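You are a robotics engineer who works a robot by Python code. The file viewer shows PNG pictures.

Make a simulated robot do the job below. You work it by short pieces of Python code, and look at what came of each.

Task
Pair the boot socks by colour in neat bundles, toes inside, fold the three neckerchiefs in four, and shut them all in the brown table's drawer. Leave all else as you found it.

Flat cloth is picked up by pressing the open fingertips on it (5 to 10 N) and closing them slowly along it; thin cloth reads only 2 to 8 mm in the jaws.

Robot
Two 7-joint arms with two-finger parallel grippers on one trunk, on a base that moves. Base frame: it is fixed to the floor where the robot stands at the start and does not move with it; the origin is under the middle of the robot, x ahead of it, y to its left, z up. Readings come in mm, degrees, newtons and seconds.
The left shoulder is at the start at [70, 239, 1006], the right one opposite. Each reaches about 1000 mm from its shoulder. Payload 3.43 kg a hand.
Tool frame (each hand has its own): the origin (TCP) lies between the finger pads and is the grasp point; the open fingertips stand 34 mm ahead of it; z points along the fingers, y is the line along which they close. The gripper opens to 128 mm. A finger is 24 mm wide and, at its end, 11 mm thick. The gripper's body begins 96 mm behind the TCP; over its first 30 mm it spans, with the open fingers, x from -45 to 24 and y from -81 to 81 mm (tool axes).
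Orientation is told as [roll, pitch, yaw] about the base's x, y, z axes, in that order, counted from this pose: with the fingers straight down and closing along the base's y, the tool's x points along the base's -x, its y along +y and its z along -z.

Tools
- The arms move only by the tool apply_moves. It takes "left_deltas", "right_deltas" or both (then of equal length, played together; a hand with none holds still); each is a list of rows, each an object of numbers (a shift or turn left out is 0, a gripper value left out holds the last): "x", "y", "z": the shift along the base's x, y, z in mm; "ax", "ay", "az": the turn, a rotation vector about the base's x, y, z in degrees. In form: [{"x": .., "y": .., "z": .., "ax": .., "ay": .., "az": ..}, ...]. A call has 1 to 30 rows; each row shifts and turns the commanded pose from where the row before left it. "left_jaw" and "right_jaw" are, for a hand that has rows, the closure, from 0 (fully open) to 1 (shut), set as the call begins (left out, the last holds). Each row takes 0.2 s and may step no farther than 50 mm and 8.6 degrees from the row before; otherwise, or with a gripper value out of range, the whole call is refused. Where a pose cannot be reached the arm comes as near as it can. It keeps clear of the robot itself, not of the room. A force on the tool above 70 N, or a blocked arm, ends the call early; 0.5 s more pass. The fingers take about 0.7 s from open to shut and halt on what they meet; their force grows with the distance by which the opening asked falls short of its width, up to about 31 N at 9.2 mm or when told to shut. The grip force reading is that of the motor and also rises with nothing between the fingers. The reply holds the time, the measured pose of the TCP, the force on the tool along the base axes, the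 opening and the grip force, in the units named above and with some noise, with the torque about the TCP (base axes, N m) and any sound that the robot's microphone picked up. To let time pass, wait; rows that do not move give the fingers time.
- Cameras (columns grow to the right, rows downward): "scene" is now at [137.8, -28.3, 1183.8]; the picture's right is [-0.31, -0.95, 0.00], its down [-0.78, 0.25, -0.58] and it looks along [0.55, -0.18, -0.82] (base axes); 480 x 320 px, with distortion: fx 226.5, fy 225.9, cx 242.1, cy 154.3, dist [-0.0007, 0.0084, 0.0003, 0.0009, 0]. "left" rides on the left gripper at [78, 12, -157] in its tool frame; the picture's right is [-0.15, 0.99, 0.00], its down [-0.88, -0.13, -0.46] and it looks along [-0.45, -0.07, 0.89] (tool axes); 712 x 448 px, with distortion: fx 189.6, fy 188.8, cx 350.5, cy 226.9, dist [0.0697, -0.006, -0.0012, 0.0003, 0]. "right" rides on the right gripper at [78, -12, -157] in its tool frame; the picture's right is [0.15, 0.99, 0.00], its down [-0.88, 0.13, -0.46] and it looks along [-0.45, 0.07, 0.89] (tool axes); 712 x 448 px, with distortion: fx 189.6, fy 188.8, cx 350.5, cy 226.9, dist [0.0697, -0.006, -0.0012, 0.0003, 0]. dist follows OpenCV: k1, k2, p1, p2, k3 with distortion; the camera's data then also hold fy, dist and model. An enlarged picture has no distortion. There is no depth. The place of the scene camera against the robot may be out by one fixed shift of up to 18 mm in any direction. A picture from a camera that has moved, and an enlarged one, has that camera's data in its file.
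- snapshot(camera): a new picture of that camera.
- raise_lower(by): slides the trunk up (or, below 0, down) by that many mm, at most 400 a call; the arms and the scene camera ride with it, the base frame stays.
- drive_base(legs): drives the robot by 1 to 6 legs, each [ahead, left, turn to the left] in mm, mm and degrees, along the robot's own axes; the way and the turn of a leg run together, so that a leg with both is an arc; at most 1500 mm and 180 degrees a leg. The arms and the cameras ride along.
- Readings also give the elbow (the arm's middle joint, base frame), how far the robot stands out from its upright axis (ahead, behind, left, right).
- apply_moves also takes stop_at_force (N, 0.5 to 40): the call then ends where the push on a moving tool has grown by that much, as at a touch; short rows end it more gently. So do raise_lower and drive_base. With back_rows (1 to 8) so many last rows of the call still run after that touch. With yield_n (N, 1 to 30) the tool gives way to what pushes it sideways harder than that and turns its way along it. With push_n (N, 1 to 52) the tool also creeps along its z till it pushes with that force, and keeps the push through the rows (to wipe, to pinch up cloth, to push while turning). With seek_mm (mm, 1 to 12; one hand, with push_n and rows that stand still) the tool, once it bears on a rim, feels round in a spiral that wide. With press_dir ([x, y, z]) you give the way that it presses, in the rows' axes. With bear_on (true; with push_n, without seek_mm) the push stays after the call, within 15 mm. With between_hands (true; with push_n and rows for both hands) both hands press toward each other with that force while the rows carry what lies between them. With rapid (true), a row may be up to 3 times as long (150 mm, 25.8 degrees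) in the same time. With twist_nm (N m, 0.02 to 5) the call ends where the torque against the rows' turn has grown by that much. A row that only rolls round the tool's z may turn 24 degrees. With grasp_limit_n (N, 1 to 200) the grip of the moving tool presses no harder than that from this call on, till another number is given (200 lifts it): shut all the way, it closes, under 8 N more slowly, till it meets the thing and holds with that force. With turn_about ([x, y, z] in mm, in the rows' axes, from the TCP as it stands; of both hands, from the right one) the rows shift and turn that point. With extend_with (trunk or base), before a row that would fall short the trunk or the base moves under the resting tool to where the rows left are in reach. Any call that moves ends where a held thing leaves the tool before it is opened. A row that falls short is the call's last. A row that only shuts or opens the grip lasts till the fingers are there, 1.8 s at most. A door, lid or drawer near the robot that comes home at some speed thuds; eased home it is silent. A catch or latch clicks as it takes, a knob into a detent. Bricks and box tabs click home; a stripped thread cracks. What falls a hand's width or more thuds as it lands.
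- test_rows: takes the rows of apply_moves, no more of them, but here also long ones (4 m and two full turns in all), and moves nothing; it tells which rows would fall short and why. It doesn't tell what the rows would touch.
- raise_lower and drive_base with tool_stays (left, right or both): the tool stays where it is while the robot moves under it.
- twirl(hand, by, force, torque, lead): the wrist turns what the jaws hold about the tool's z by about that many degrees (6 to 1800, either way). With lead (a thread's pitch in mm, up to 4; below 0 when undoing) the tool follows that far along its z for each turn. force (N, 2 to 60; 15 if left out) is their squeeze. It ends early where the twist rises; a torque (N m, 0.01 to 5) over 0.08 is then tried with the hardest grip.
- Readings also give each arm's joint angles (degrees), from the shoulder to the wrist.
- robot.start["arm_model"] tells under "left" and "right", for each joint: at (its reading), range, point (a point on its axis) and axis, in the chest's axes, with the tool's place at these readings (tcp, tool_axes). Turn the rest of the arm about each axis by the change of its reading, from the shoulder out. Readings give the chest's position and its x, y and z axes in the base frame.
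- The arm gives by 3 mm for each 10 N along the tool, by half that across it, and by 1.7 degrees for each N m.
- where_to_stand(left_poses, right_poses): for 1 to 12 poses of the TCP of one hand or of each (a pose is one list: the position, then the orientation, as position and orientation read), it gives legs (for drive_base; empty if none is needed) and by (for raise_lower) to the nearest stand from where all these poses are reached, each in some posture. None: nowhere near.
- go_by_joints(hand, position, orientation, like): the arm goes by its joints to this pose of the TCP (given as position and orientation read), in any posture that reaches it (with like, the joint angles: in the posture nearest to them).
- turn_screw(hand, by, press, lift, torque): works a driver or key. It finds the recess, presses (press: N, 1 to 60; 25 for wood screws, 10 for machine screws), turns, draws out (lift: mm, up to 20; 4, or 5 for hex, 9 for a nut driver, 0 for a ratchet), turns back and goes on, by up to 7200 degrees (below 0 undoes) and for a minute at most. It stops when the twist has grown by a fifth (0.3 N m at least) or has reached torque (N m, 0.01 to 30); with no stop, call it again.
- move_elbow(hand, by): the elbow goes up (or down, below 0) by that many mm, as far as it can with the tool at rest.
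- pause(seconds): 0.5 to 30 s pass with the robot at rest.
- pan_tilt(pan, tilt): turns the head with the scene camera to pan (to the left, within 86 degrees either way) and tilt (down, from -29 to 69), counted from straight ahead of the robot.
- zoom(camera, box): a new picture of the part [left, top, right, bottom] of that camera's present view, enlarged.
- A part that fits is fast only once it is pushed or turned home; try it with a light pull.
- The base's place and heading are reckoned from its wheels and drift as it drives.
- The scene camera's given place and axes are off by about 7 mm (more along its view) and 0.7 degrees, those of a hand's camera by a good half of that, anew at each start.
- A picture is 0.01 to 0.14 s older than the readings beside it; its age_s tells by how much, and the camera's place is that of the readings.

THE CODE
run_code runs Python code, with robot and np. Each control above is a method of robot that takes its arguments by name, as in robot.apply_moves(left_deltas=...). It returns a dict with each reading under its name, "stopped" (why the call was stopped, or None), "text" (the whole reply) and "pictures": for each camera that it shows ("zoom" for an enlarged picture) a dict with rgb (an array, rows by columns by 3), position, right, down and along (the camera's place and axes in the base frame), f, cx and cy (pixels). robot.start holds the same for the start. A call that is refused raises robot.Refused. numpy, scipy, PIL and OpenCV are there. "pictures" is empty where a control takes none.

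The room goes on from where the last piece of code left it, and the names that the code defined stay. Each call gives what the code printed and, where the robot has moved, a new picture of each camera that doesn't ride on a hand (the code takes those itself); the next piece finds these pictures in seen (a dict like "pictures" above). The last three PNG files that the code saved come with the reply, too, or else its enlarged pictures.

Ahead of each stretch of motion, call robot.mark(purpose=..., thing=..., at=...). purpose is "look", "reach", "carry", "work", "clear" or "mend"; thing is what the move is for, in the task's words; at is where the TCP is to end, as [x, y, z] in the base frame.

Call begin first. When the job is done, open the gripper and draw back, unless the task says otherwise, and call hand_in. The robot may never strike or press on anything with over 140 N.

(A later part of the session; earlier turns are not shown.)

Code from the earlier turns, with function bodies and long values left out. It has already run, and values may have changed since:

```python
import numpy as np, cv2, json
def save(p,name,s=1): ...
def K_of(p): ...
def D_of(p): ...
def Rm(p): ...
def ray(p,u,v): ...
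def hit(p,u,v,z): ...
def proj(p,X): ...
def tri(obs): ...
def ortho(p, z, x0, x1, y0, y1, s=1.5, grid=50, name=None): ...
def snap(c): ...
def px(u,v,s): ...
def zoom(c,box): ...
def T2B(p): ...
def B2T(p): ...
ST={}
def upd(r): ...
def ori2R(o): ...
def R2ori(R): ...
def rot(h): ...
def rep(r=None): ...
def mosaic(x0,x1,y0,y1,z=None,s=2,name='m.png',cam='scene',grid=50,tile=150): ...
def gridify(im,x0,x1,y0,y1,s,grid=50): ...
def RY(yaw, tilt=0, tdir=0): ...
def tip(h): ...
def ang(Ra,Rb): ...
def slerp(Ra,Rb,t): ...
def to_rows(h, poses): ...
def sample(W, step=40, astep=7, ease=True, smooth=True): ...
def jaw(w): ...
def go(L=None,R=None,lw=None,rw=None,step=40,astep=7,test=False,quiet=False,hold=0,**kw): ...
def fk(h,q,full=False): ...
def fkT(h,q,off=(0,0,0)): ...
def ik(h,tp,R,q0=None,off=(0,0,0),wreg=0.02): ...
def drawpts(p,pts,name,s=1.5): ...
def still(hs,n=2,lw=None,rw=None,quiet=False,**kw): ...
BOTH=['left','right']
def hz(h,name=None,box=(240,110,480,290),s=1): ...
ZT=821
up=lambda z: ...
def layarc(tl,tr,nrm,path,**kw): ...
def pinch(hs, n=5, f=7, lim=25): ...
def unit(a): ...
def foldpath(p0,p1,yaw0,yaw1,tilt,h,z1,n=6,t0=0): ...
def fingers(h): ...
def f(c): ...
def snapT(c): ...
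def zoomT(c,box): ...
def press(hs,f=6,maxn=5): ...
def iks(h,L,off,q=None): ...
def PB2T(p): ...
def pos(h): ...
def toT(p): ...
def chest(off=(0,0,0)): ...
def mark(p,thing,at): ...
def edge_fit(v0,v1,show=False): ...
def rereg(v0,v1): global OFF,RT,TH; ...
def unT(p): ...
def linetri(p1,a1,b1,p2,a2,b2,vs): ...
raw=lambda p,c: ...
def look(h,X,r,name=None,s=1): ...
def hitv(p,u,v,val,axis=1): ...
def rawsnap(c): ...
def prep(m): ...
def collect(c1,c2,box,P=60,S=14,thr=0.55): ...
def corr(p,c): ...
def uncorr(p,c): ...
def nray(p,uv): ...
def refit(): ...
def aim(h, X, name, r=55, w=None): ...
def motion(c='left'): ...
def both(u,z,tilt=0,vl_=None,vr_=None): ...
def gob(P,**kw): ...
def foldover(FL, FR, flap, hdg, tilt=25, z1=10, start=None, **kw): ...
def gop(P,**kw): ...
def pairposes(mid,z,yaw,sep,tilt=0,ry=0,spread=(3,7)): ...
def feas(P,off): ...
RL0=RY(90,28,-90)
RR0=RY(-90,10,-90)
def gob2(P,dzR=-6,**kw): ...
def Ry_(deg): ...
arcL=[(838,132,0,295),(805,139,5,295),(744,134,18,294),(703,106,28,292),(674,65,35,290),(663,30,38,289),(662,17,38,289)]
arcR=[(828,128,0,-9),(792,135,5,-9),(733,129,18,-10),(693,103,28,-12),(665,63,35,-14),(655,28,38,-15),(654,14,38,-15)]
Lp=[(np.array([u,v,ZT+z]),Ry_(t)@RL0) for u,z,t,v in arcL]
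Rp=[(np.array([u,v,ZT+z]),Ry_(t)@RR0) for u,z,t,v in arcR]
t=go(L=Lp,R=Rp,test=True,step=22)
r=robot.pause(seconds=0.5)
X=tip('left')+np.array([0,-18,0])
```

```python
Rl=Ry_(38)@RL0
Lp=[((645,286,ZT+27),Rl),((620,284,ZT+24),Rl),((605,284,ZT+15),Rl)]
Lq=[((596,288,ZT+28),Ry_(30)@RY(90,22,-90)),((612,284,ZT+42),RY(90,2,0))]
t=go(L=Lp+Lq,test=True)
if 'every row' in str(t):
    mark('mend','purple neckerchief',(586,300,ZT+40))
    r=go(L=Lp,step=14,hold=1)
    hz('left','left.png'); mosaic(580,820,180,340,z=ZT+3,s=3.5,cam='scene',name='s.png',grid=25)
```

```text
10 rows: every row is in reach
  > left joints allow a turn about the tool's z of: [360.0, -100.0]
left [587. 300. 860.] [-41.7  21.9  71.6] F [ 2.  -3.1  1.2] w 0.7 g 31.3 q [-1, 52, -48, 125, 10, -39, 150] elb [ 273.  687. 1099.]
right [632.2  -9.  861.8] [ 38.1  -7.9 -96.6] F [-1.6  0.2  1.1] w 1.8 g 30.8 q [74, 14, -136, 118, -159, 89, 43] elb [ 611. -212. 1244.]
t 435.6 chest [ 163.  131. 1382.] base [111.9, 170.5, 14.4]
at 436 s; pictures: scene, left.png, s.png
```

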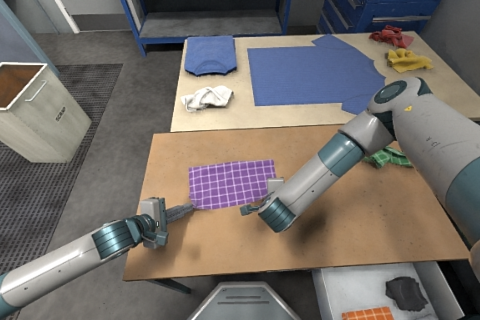

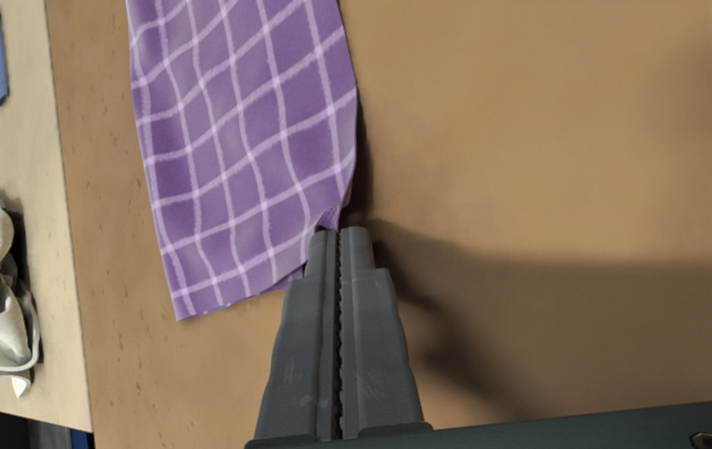

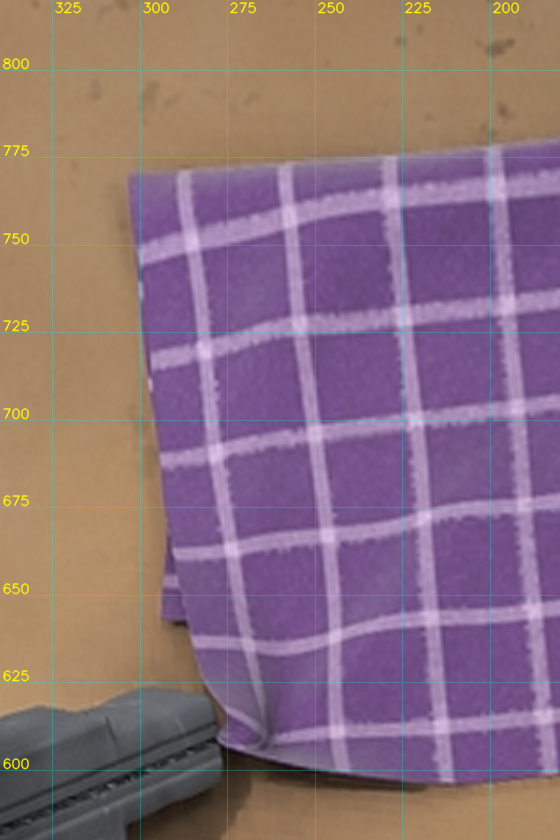

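```python
Lq=[((596,290,ZT+24),Ry_(33)@RY(90,24,-90)),((603,276,ZT+45),RY(92,2,0))]
r=go(L=Lq,lw=26,step=15,hold=1)
aim('left',np.array([603,276,ZT+1.]),'left.png'); mosaic(570,700,210,330,z=ZT+3,s=6,cam='scene',name='s.png',grid=25)
```

```text
> left joints allow a turn about the tool's z of: [360.0, -20.0]
left [602.4 275.8 899.1] [-2.2  0.  91.9] F [0.7 0.1 0.7] w 25.6 g 0.1 q [27, 33, -52, 122, 41, -106, 157] elb [ 436.  568. 1059.]
right [632.   -9.3 861.8] [ 38.1  -7.9 -96.6] F [-1.2  0.4  1.1] w 1.8 g 31.3 q [74, 14, -136, 118, -159, 89, 43] elb [ 611. -212. 1244.]
t 442.4 chest [ 163.  131. 1383.] base [111.9, 170.5, 14.4]
at 442 s; pictures: scene, left.png, s.png
```

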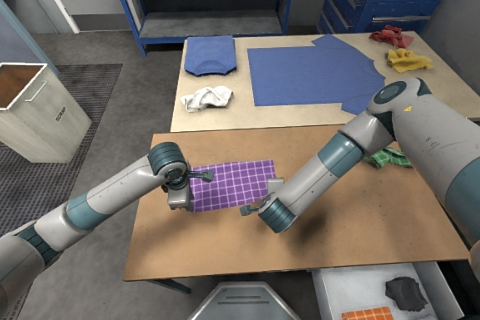

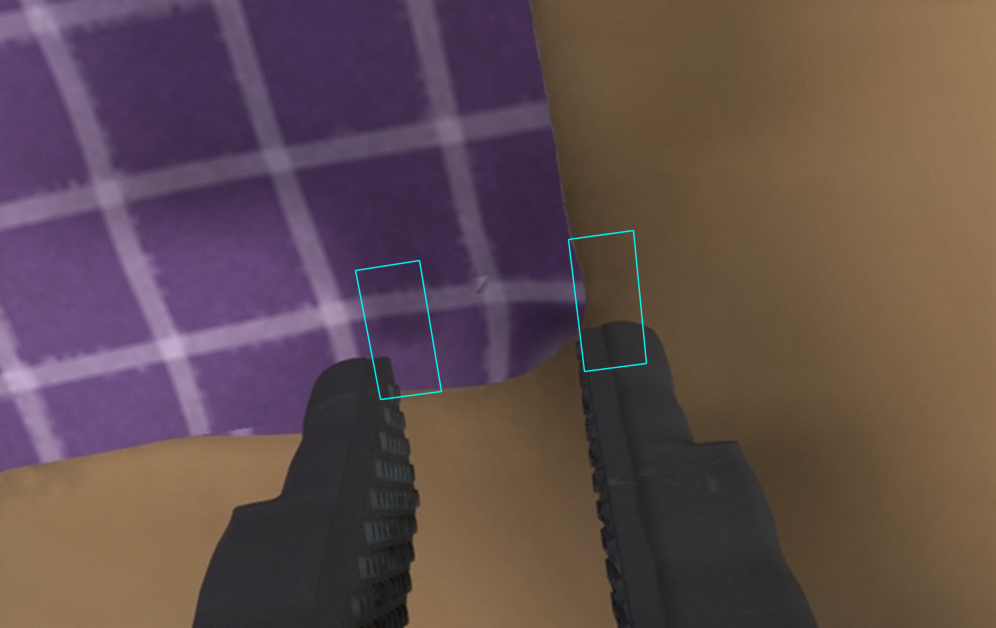

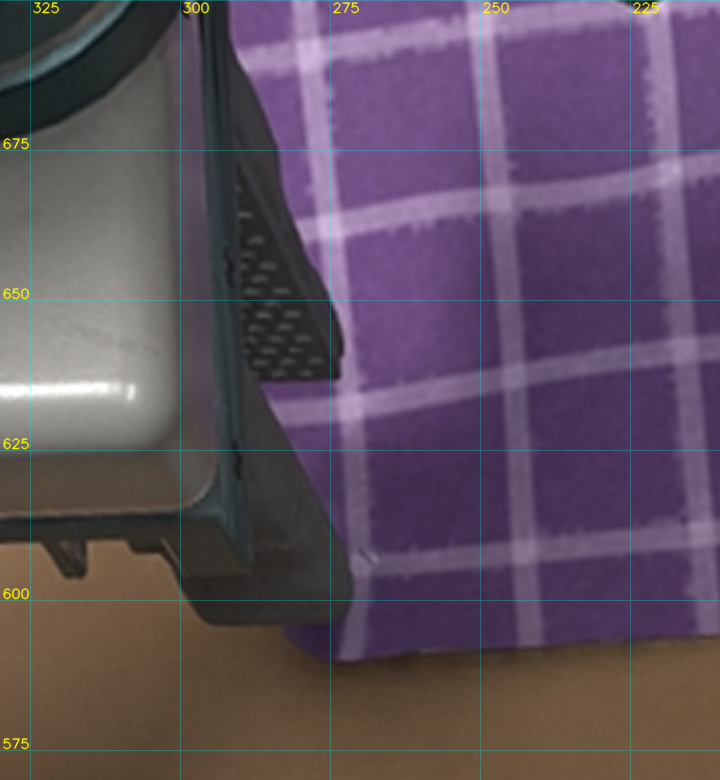

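```python
Rg=RY(93,2,3); G=np.array([601.5,264,ZT])
mark('mend','purple neckerchief',G+up(34))
r=go(L=[(G+up(18),Rg)],quiet=True)
r=go(L=[(G+up(4),Rg)],push_n=6,hold=2,quiet=True)
press(['left'])
r=still(['left'],5,lw=0,push_n=6,grasp_limit_n=31)
print(tip('left'))
hz('left','left.png'); mosaic(570,820,-60,340,z=ZT+3,s=2.5,cam='scene',name='s.png',grid=25)
```

```text
touch [([601.9, 264.0, 821.0], 1.5)]
  > left joints allow a turn about the tool's z of: [360.0, -40.0]
left [600.8 263.6 855.2] [-2.2  0.1 93. ] F [ 1.8 -0.3  6.1] w 1.8 g 31.5 q [24, 31, -54, 116, 36, -102, 156] elb [ 422.  555. 1043.]
right [632.   -9.4 861.7] [ 38.1  -7.9 -96.6] F [-1.2  0.2  0.8] w 1.8 g 31.1 q [74, 14, -136, 118, -159, 89, 43] elb [ 611. -212. 1244.]
t 449.3 chest [ 163.  130. 1383.] base [111.9, 170.5, 14.4]
[602.1345901  263.58069862 821.22511259]
at 449 s; pictures: scene, left.png, s.png
```

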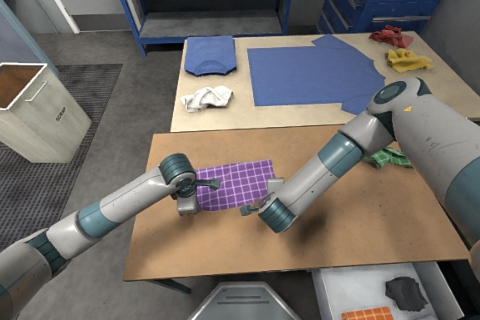

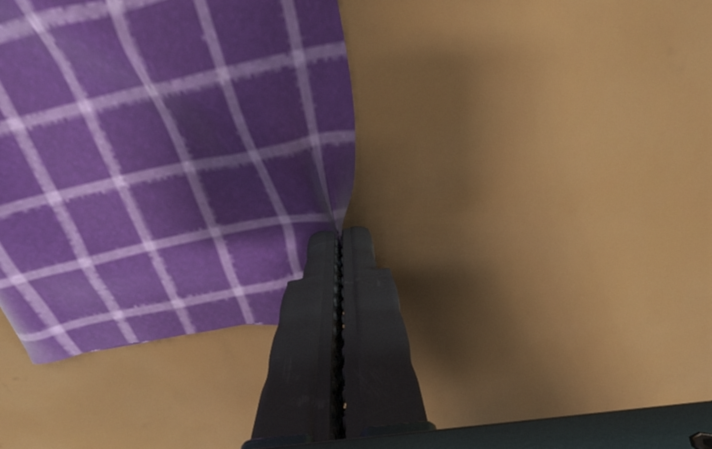

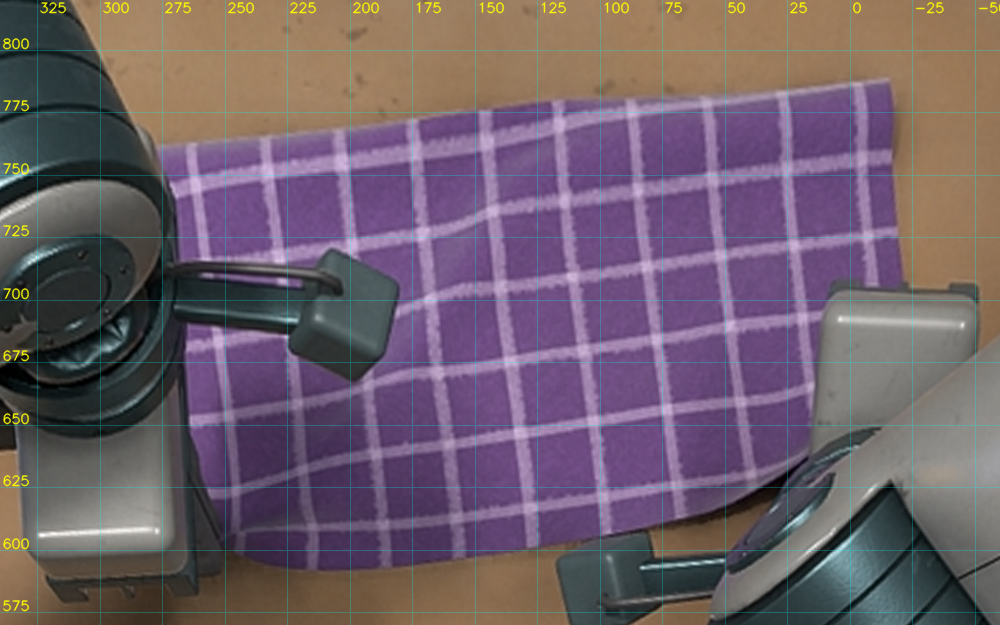

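```python
RL0=RY(90,4,-90)
arcL=[(640,90,15,262),(735,155,8,266),(815,148,0,272),(862,116,-5,273)]
arcR=[(685,85,25,-12),(770,146,8,-10),(835,143,0,-8),(863,117,-5,-8)]
Lp=[(np.array([u,v,ZT+z]),Ry_(t)@RL0) for u,z,t,v in arcL]
Rp=[(np.array([u,v,ZT+z]),Ry_(t)@RR0) for u,z,t,v in arcR]
t=go(L=Lp,R=Rp,test=True,step=24)
if 'every row' in str(t):
    r=go(L=Lp,R=Rp,step=24,hold=1)
    mosaic(590,900,-60,340,z=ZT+2,s=2.5,cam='scene',name='s.png',grid=25)
    hz('left','left.png'); hz('right','right.png')
```

```text
16 rows: every row is in reach
  > left joints allow a turn about the tool's z of: [300.0, -60.0]
  > right joints allow a turn about the tool's z of: [220.0, -120.0]
left [864.8 275.8 968.1] [ 5.2  3.7 90.5] F [-0.4 -0.3  0.3] w 1.8 g 31.1 q [56, 20, -50, 70, 56, -102, 128] elb [ 596.  474. 1168.]
right [867.1  -1.9 971.3] [ -4.8  -9.8 -89.2] F [-0.  -0.1  0.2] w 1.8 g 31.1 q [86, 7, -117, 58, -82, 75, -44] elb [ 642. -159. 1342.]
t 453.1 chest [ 166.  130. 1382.] base [111.9, 170.5, 14.4]
at 453 s; pictures: scene, s.png, left.png, right.png
```

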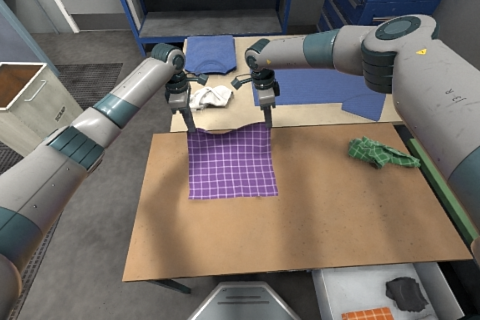

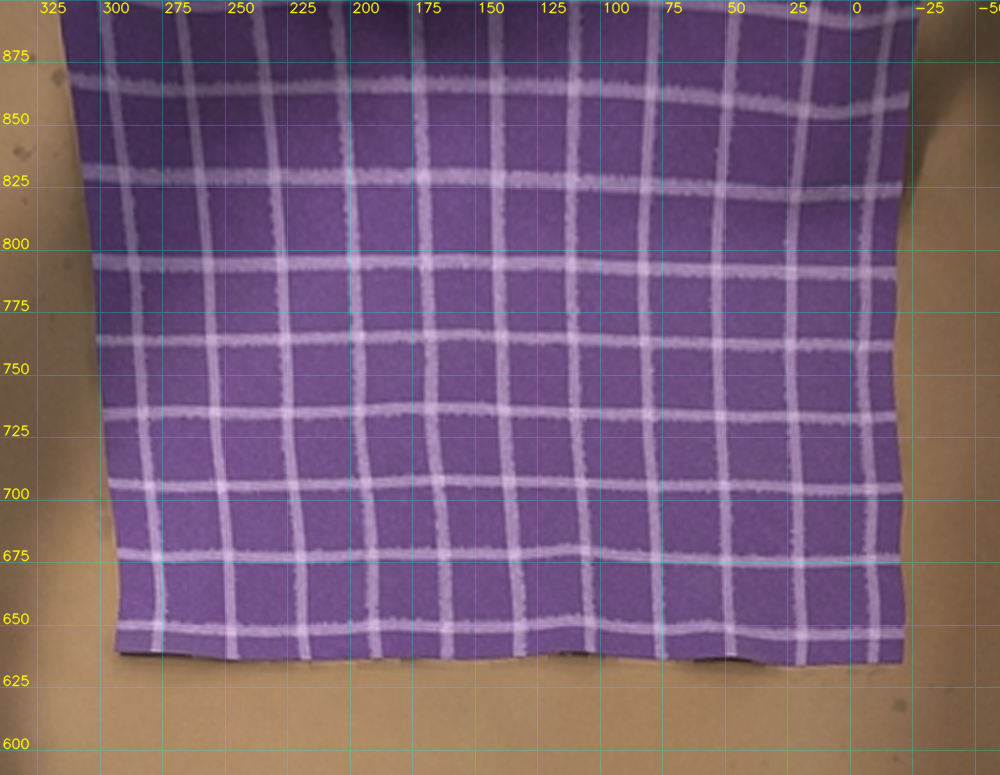

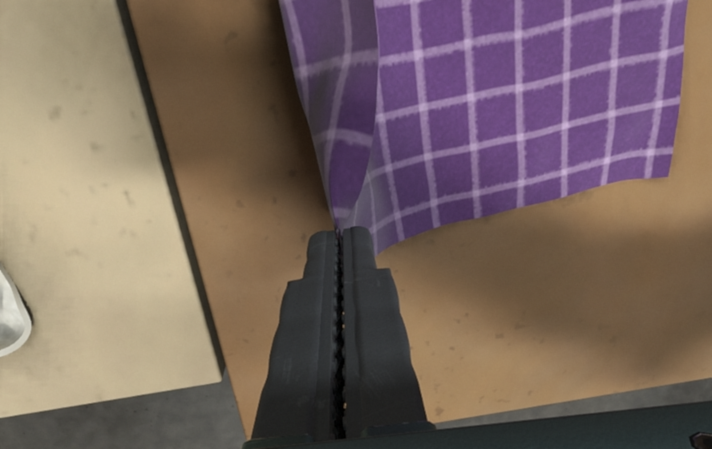

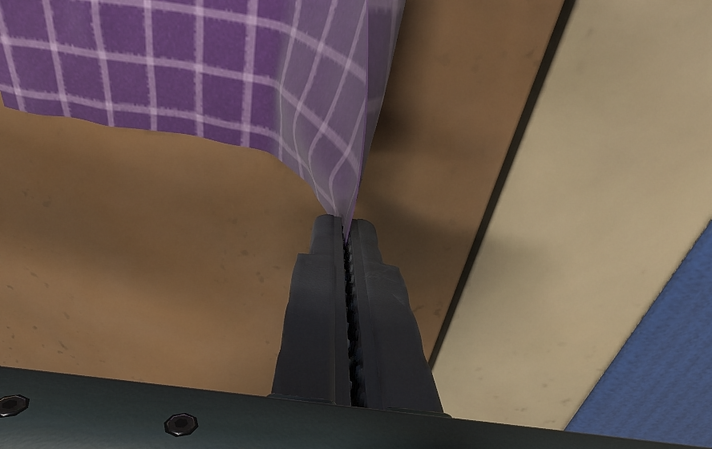

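```python
look('scene',np.array([862,135,910.]),120,'s.png',2.5)
look('scene',tip('left'),35,'left.png',1.5); look('scene',tip('right'),35,'right.png',1.5)
```

```text
at 453 s; pictures: s.png, left.png, right.png
```

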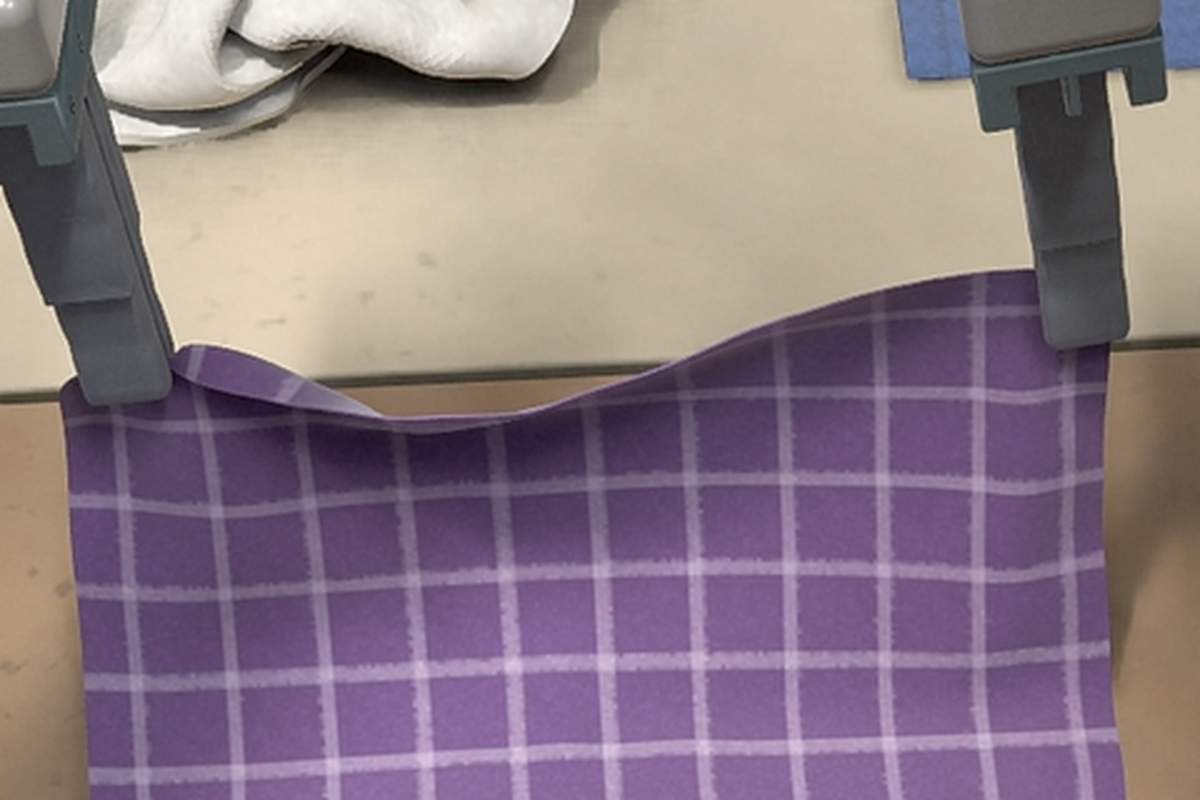

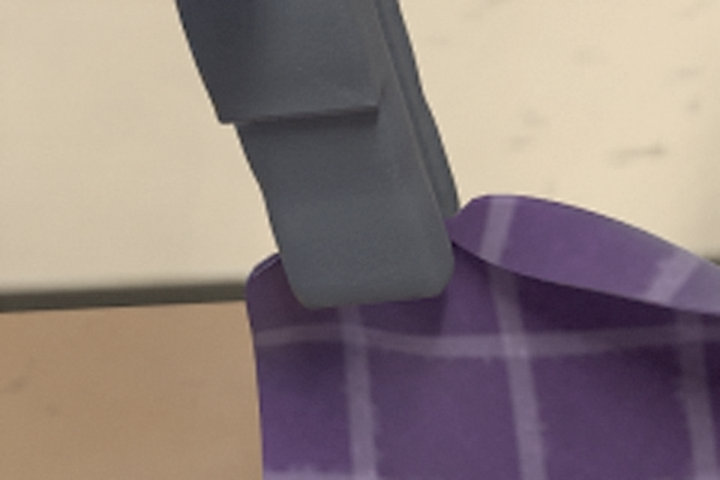

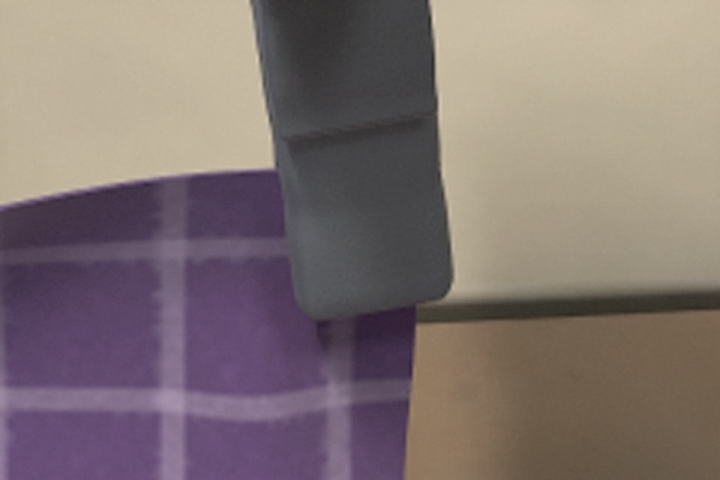

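```python
arcL=[(830,108,0,278),(795,110,6,279),(749,102,18,279),(717,82,28,278)]
arcR=[(828,115,0,-10),(792,119,6,-11),(742,110,18,-11),(708,88,28,-12)]
Lp=[(np.array([u,v,ZT+z]),Ry_(t)@RL0) for u,z,t,v in arcL]
Rp=[(np.array([u,v,ZT+z]),Ry_(t)@RR0) for u,z,t,v in arcR]
t=go(L=Lp,R=Rp,test=True,step=20)
if 'every row' in str(t):
    mark('work','purple neckerchief',(630,-8,ZT+45))
    r=go(L=Lp,R=Rp,step=20)
    mosaic(590,900,-60,340,z=ZT+2,s=2.5,cam='scene',name='s.png',grid=25)
    mosaic(600,860,130,330,z=ZT+10,s=3,cam='left',name='left.png',grid=25); mosaic(600,860,-60,140,z=ZT+10,s=3,cam='right',name='right.png',grid=25)
```

```text
10 rows: every row is in reach
  > left joints allow a turn about the tool's z of: [360.0, -80.0]
  > right joints allow a turn about the tool's z of: [190.0, -210.0]
left [701.1 280.  932.9] [-27.7   3.5  87.8] F [ 1.6 -0.4 -0.5] w 1.8 g 30.7 q [30, 38, -56, 123, 23, -89, 154] elb [ 442.  597. 1083.]
right [691.7  -5.9 938.8] [ 27.9  -8.7 -94.5] F [-0.7  0.2  1.1] w 1.8 g 31.2 q [87, 18, -128, 118, -138, 77, 27] elb [ 625. -239. 1339.]
t 455.7 chest [ 164.  130. 1383.] base [111.9, 170.5, 14.4]
at 456 s; pictures: scene, s.png, left.png, right.png
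```

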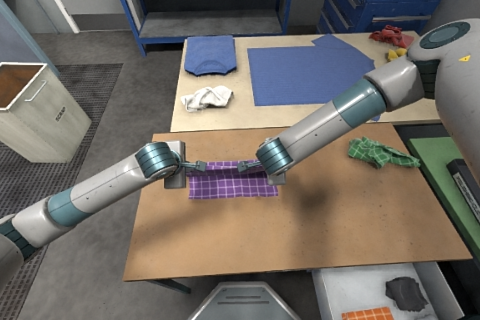

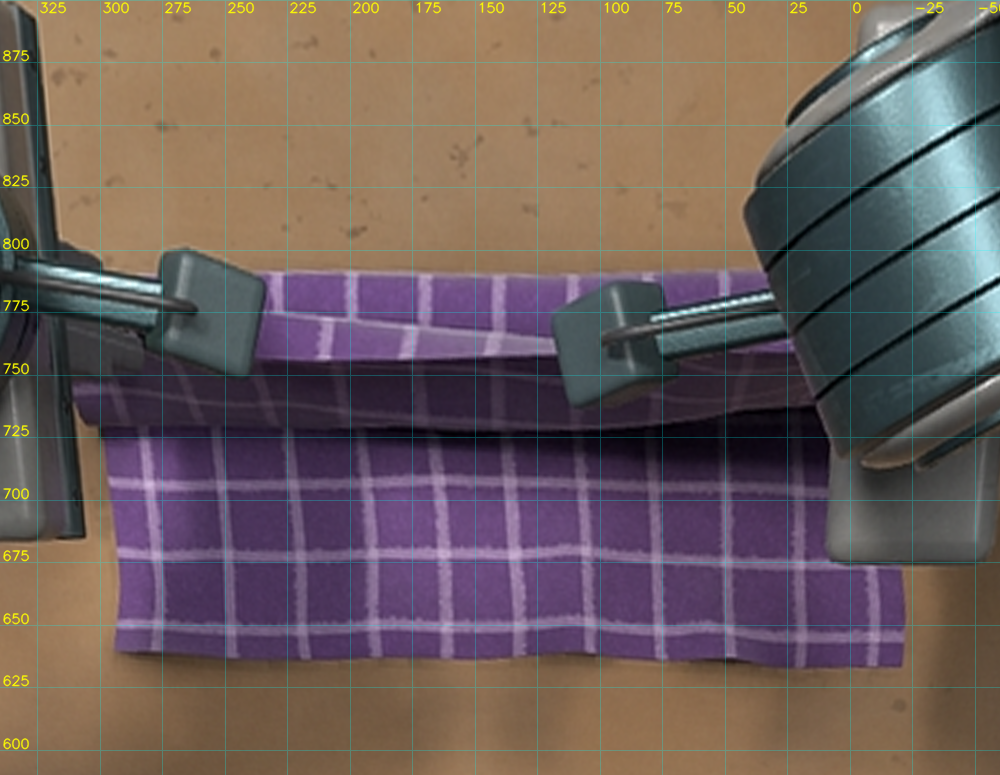

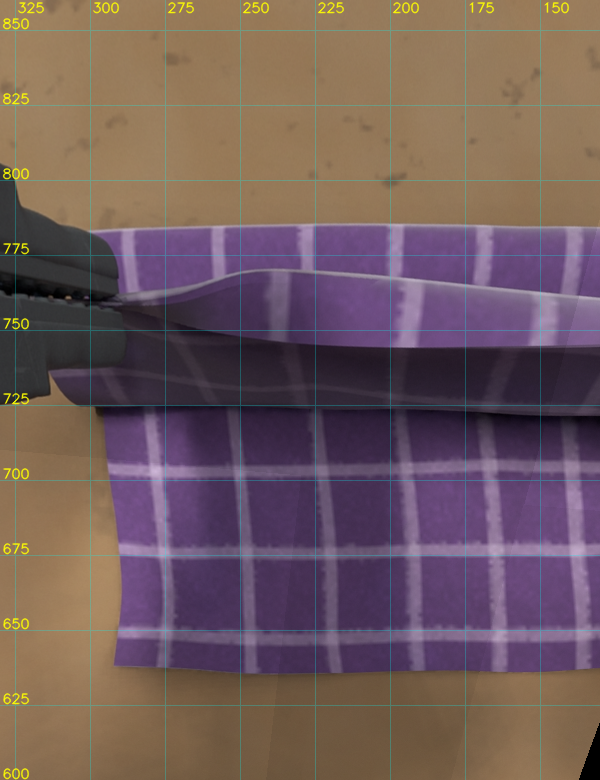

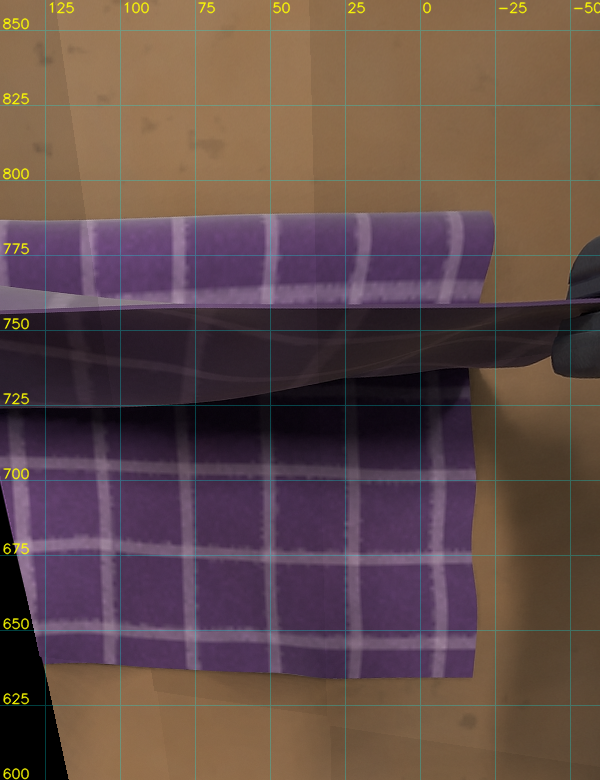

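```python
arcL=[(684,54,35,277),(659,22,38,276)]
arcR=[(676,56,35,-13),(650,18,38,-14)]
Lp=[(np.array([u,v,ZT+z]),Ry_(t)@RL0) for u,z,t,v in arcL]
Rp=[(np.array([u,v,ZT+z]),Ry_(t)@RR0) for u,z,t,v in arcR]
t=go(L=Lp,R=Rp,test=True,step=18)
if 'every row' in str(t):
    r=go(L=Lp,R=Rp,step=18)
    mosaic(590,850,-60,340,z=ZT+4,s=2.5,cam='scene',name='s.png',grid=25)
    hz('left','left.png'); hz('right','right.png')
```

```text
7 rows: every row is in reach
  > left joints allow a turn about the tool's z of: [360.0, -80.0]
  > right joints allow a turn about the tool's z of: [140.0, -220.0]
left [637.3 278.2 869.9] [-38.4   3.3  87.7] F [ 1.6 -2.2  0.7] w 1.8 g 30.8 q [8, 35, -51, 126, -4, -78, 152] elb [ 320.  587. 1023.]
right [629.1  -8.6 865.2] [ 38.7  -7.9 -96.3] F [-1.3  0.6  0.9] w 1.8 g 31.2 q [73, 14, -136, 119, -160, 91, 42] elb [ 609. -215. 1239.]
t 458.2 chest [ 163.  131. 1382.] base [111.9, 170.5, 14.4]
at 458 s; pictures: scene, s.png, left.png, right.png
```

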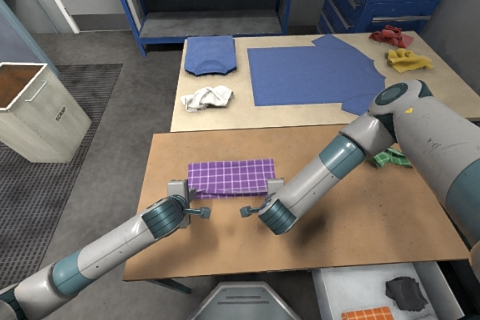

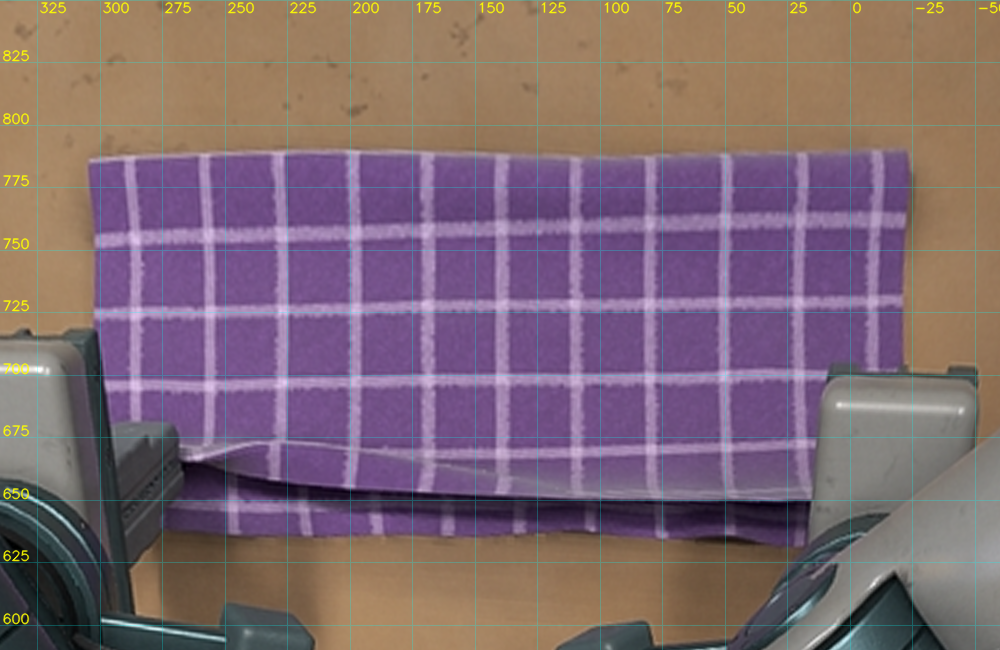

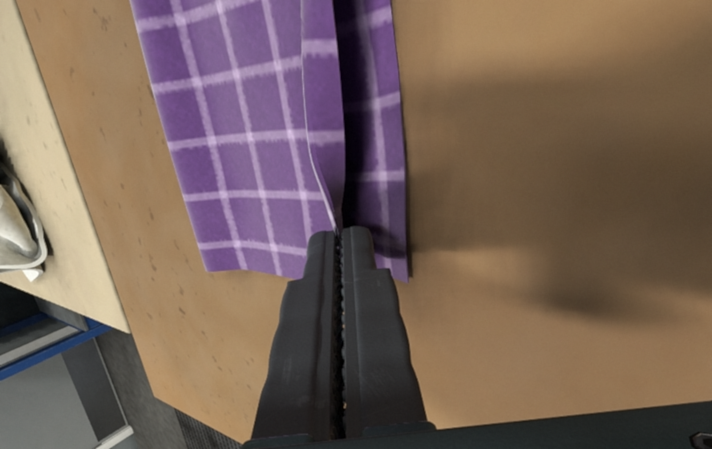

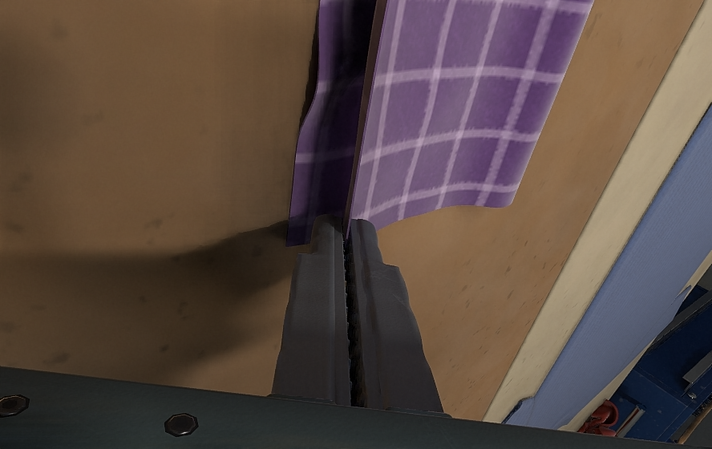

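```python
mark('clear','purple neckerchief',(590,-8,ZT+100))
still(BOTH,3,lw=16,rw=16,quiet=True)
Lp=[(tip('left')+np.array([-16,0,12]),None),(tip('left')+np.array([-45,0,50]),None)]
Rp=[(tip('right')+np.array([-16,0,12]),None),(tip('right')+np.array([-45,0,50]),None)]
r=go(L=Lp,R=Rp,step=20)
mosaic(590,850,-60,340,z=ZT+4,s=2.5,cam='scene',name='s.png',grid=25)
mosaic(600,820,130,330,z=ZT+4,s=3.5,cam='left',name='left.png',grid=25); mosaic(600,820,-60,140,z=ZT+4,s=3.5,cam='right',name='right.png',grid=25)
```

```text
> left joints allow a turn about the tool's z of: [360.0, -80.0]
  > right joints allow a turn about the tool's z of: [140.0, -230.0]
left [592.7 278.9 919.2] [-38.3   3.3  87.7] F [ 1.1 -1.5 -0.3] w 15.8 g 0.1 q [6, 36, -51, 137, -5, -88, 152] elb [ 306.  595. 1026.]
right [584.7  -8.1 915.6] [ 38.7  -7.9 -96.2] F [-0.6  0.8  0.5] w 15.8 g 0.0 q [75, 14, -135, 130, -157, 101, 46] elb [ 614. -213. 1251.]
t 460.9 chest [ 162.  131. 1383.] base [111.9, 170.5, 14.4]
at 461 s; pictures: scene, s.png, left.png, right.png
```

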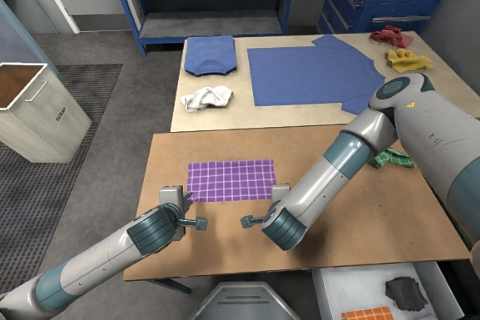

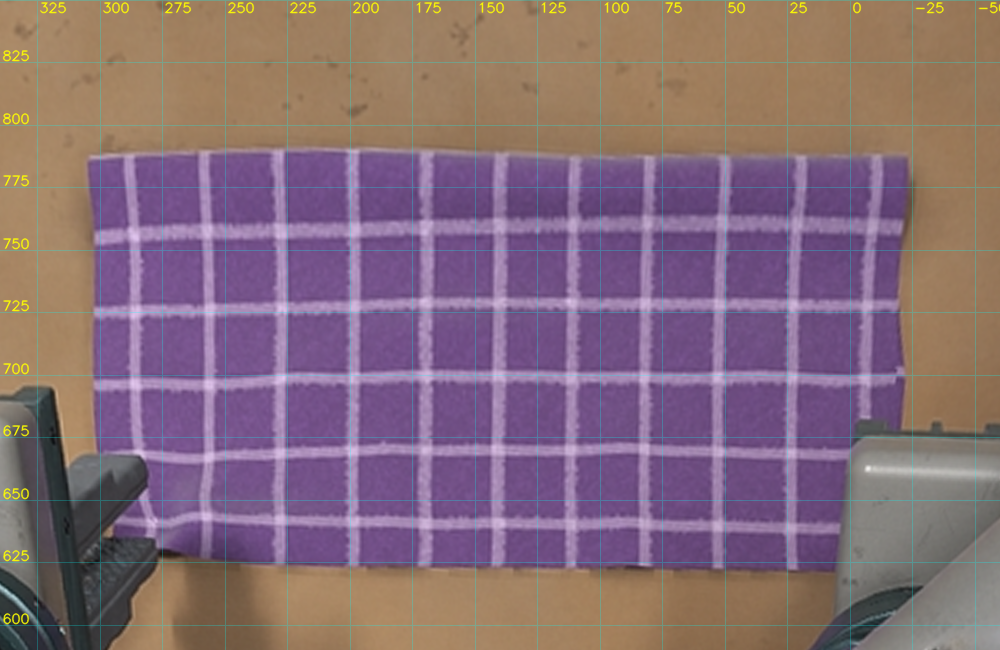

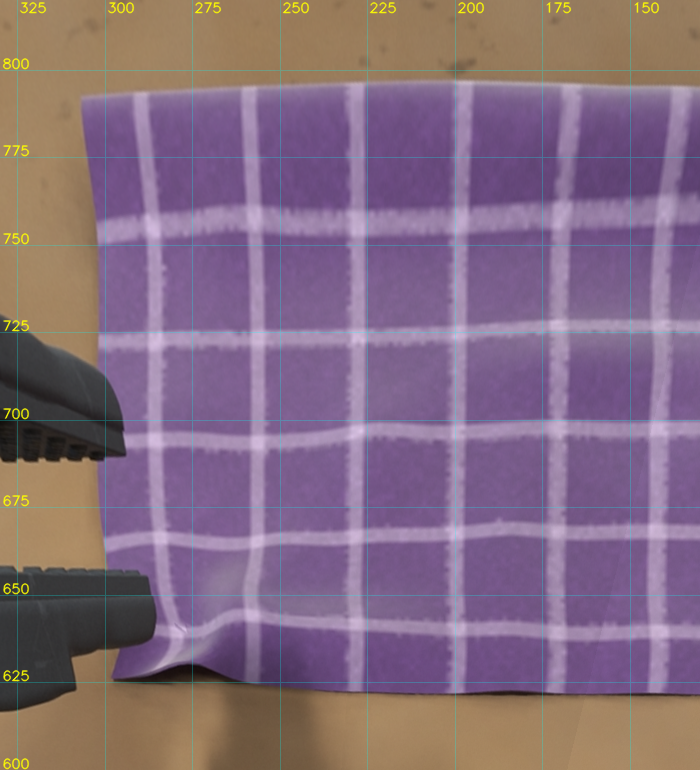

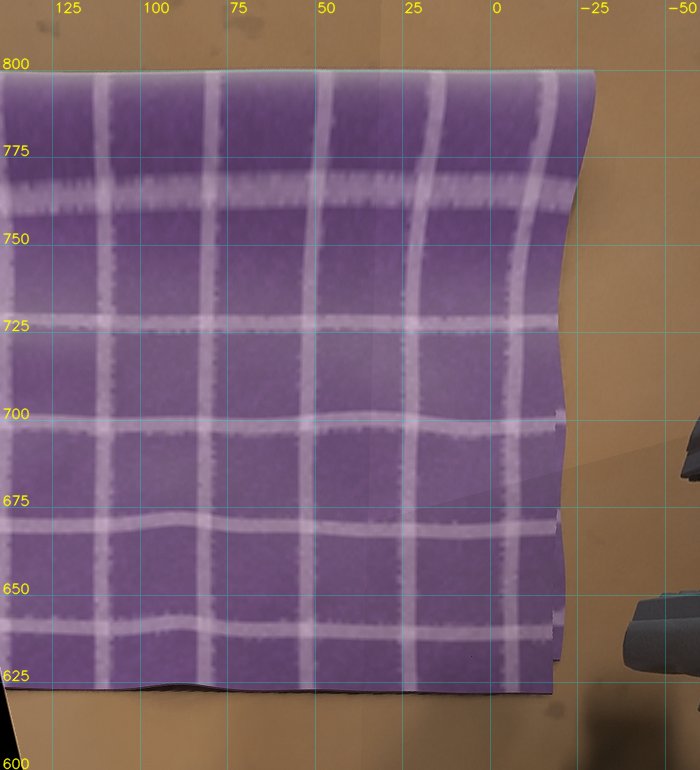

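```python
SEP=118.
pl_,pr_=pairposes((705,-10),ZT+24,0,SEP,3,0,spread=(4,8)); print(pl_,pr_)
print(pairposes((500,-46),1145,55,SEP,38,-16,spread=(4,8)))
Lp=[((660,255,945),RY(5,12,0)),((735,170,935),RY(-85,0,0)),((768,70,895),RY(-165,4,180)),(pl_[0],pl_[1])]
Rp=[((622,-25,900),RY(-70,26,0)),((636,-30,895),RY(-35,15,0)),((644,-20,875),RY(-6,9,10)),(pr_[0],pr_[1])]
t=go(L=Lp,R=Rp,test=True,astep=13,step=45)
```

```text
(array([764., -10., 845.]), array([[ 9.97564050e-01,  1.22166362e-16, -6.97564737e-02],
       [ 3.65077176e-03, -9.98629535e-01,  5.22084685e-02],
       [-6.96608749e-02, -5.23359562e-02, -9.96196923e-01]])) (array([646., -10., 845.]), array([[-0.99026807,  0.        ,  0.1391731 ],
       [ 0.00728376,  0.99862953,  0.05182663],
       [-0.13898237,  0.05233596, -0.98891094]]))
((array([ 533.84100974,    2.32997061, 1145.        ]), array([[ 0.53699962,  0.64550062, -0.54310253],
       [ 0.84178966, -0.4519844 ,  0.29512755],
       [-0.05496885, -0.61566148, -0.7860912 ]])), (array([ 466.15899026,  -94.32997061, 1145.        ]), array([[-0.79138424, -0.44458815, -0.41958593],
       [-0.60793037,  0.64452035,  0.46369622],
       [ 0.06427783,  0.62204092, -0.78034189]])))
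23 rows: every row is in reach
at 461 s; pictures: scene
```

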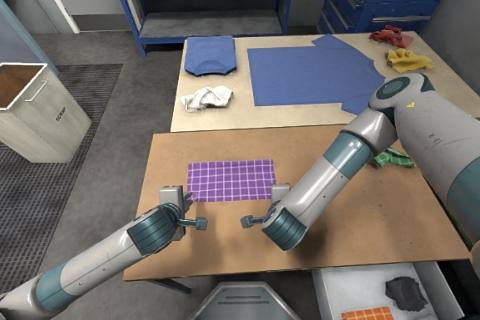

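```python
Lp[-1]=(pl_[0]+up(6),pl_[1]); Rp[-1]=(pr_[0]+up(6),pr_[1])
mark('reach','purple neckerchief',(705,-10,ZT+36))
r=go(L=Lp,R=Rp,lw=26,rw=26,astep=12,step=40,rapid=True,hold=1)
aim('left',np.array([764,-10,ZT+1.]),'left.png'); aim('right',np.array([646,-10,ZT+1.]),'right.png')
```

```text
> left joints allow a turn about the tool's z of: [50.0, -300.0]
  > right joints allow a turn about the tool's z of: [320.0, -110.0]
left [766.6 -12.  884.6] [  -3.    -4.3 -179.8] F [1.5 0.6 0.7] w 25.9 g 0.0 q [66, -7, -93, 54, 73, -81, -114] elb [ 621.  264. 1213.]
right [640.5 -11.4 884.9] [ 3.2 -8.2 -0.5] F [-0.8 -0.4  1.2] w 25.9 g 0.1 q [81, 28, -125, 114, -127, 57, -80] elb [ 593. -305. 1304.]
t 467.6 chest [ 165.  128. 1383.] base [111.9, 170.5, 14.4]
at 468 s; pictures: scene, left.png, right.png
```

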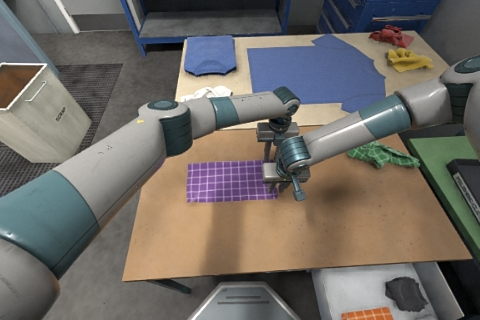

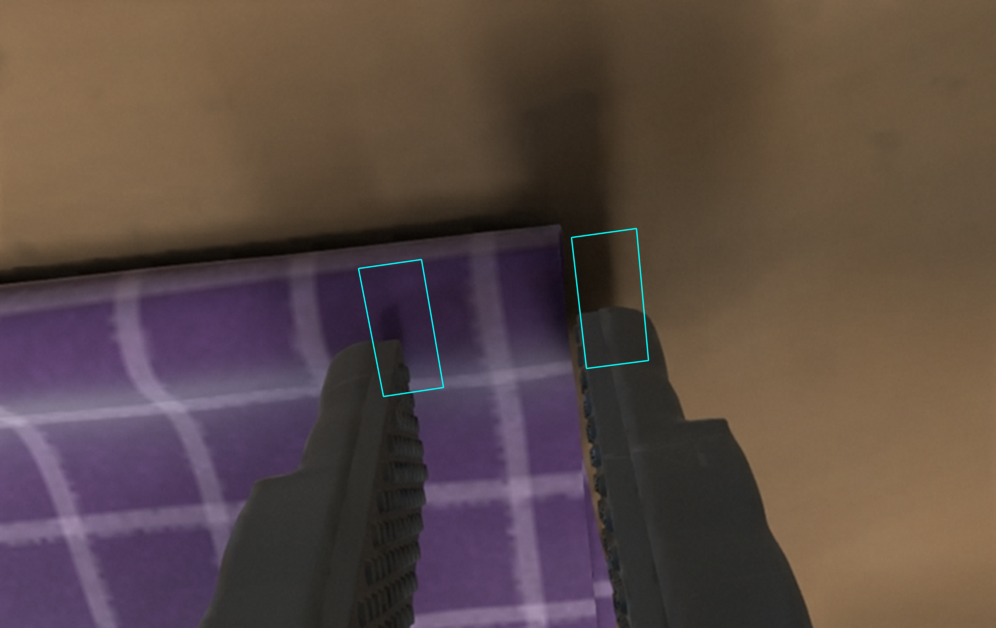

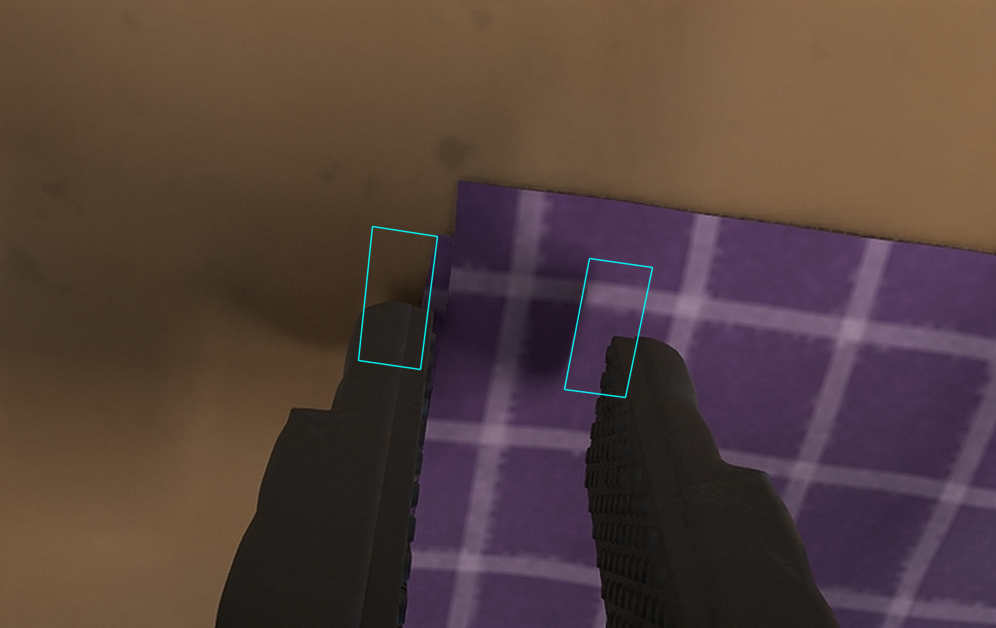

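```python
GL=np.array([764,-11.,ZT]); GR=np.array([647,-12.5,ZT])
r=go(L=[(GL+up(6),pl_[1])],R=[(GR+up(6),pr_[1])],lw=26,rw=26,push_n=6,hold=2,quiet=True)
press(BOTH)
r=still(BOTH,5,lw=0,rw=0,push_n=6,grasp_limit_n=31)
for h in BOTH: print(tip(h).round(1))
hz('left','left.png'); hz('right','right.png')
```

```text
touch [([763.5, -10.9, 821.9], 6.0), ([647.0, -12.1, 827.1], 0.6)]
  > left joints allow a turn about the tool's z of: [50.0, -300.0]
  > right joints allow a turn about the tool's z of: [320.0, -110.0]
left [766.  -12.6 856.1] [  -2.9   -3.7 -179.8] F [ 1.2 -0.3  6.2] w 1.8 g 30.9 q [64, -8, -94, 50, 72, -78, -116] elb [ 611.  254. 1198.]
right [643.2 -13.5 857.8] [ 2.9 -8.  -0.4] F [-1.5  0.   5.4] w 0.0 g 24.6 q [78, 27, -125, 111, -128, 56, -82] elb [ 591. -300. 1285.]
t 474.1 chest [ 163.  128. 1384.] base [111.9, 170.5, 14.4]
[763.8 -10.9 822.2]
[647.9 -11.8 824.2]
at 474 s; pictures: scene, left.png, right.png
```

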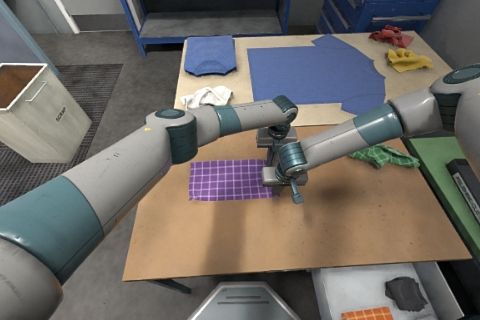

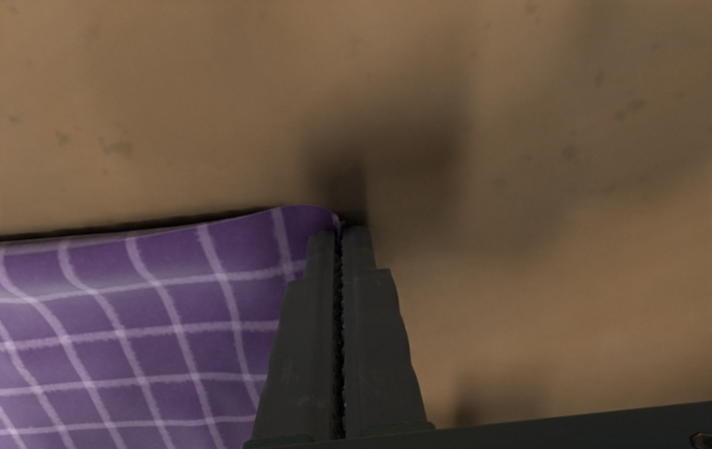

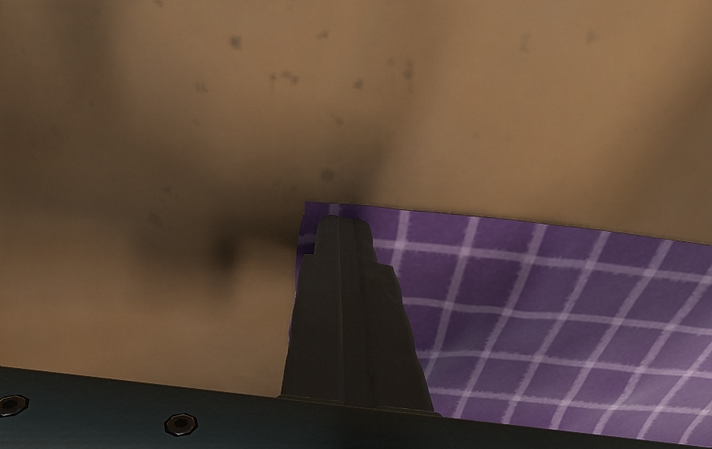

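```python
pl2,pr2=pairposes((705,-10),ZT,0,SEP,3,0,spread=(10,2))
pr2=pairposes((705,-10),ZT,0,SEP,5,0,spread=(10,2))[1]
mark('mend','purple neckerchief',(647,-22,ZT+36))
r=go(L=[(tip('left')+up(3),pl2[1])],R=[(tip('right')+up(8),None)],quiet=True)
r=go(R=[(np.array([647,-22,ZT+16.]),pr2[1])],rw=26,hold=1)
aim('right',np.array([647,-22,ZT+1.]),'right.png'); mosaic(600,720,-70,50,z=ZT+2,s=6,cam='right',name='s.png',grid=10)
```

```text
> right joints allow a turn about the tool's z of: [320.0, -90.0]
left [770.2 -12.3 857.1] [  -3.1  -10.  -179.6] F [1.5 0.4 4. ] w 1.8 g 31.6 q [64, -12, -91, 38, 76, -81, -125] elb [ 603.  225. 1202.]
right [645.6 -25.8 870.8] [ 5.2 -1.8 -0.5] F [-0.8  0.1  0. ] w 25.9 g 0.2 q [81, 29, -125, 109, -116, 51, -92] elb [ 588. -314. 1305.]
t 475.8 chest [ 164.  128. 1383.] base [111.9, 170.5, 14.4]
at 476 s; pictures: scene, right.png, s.png
```

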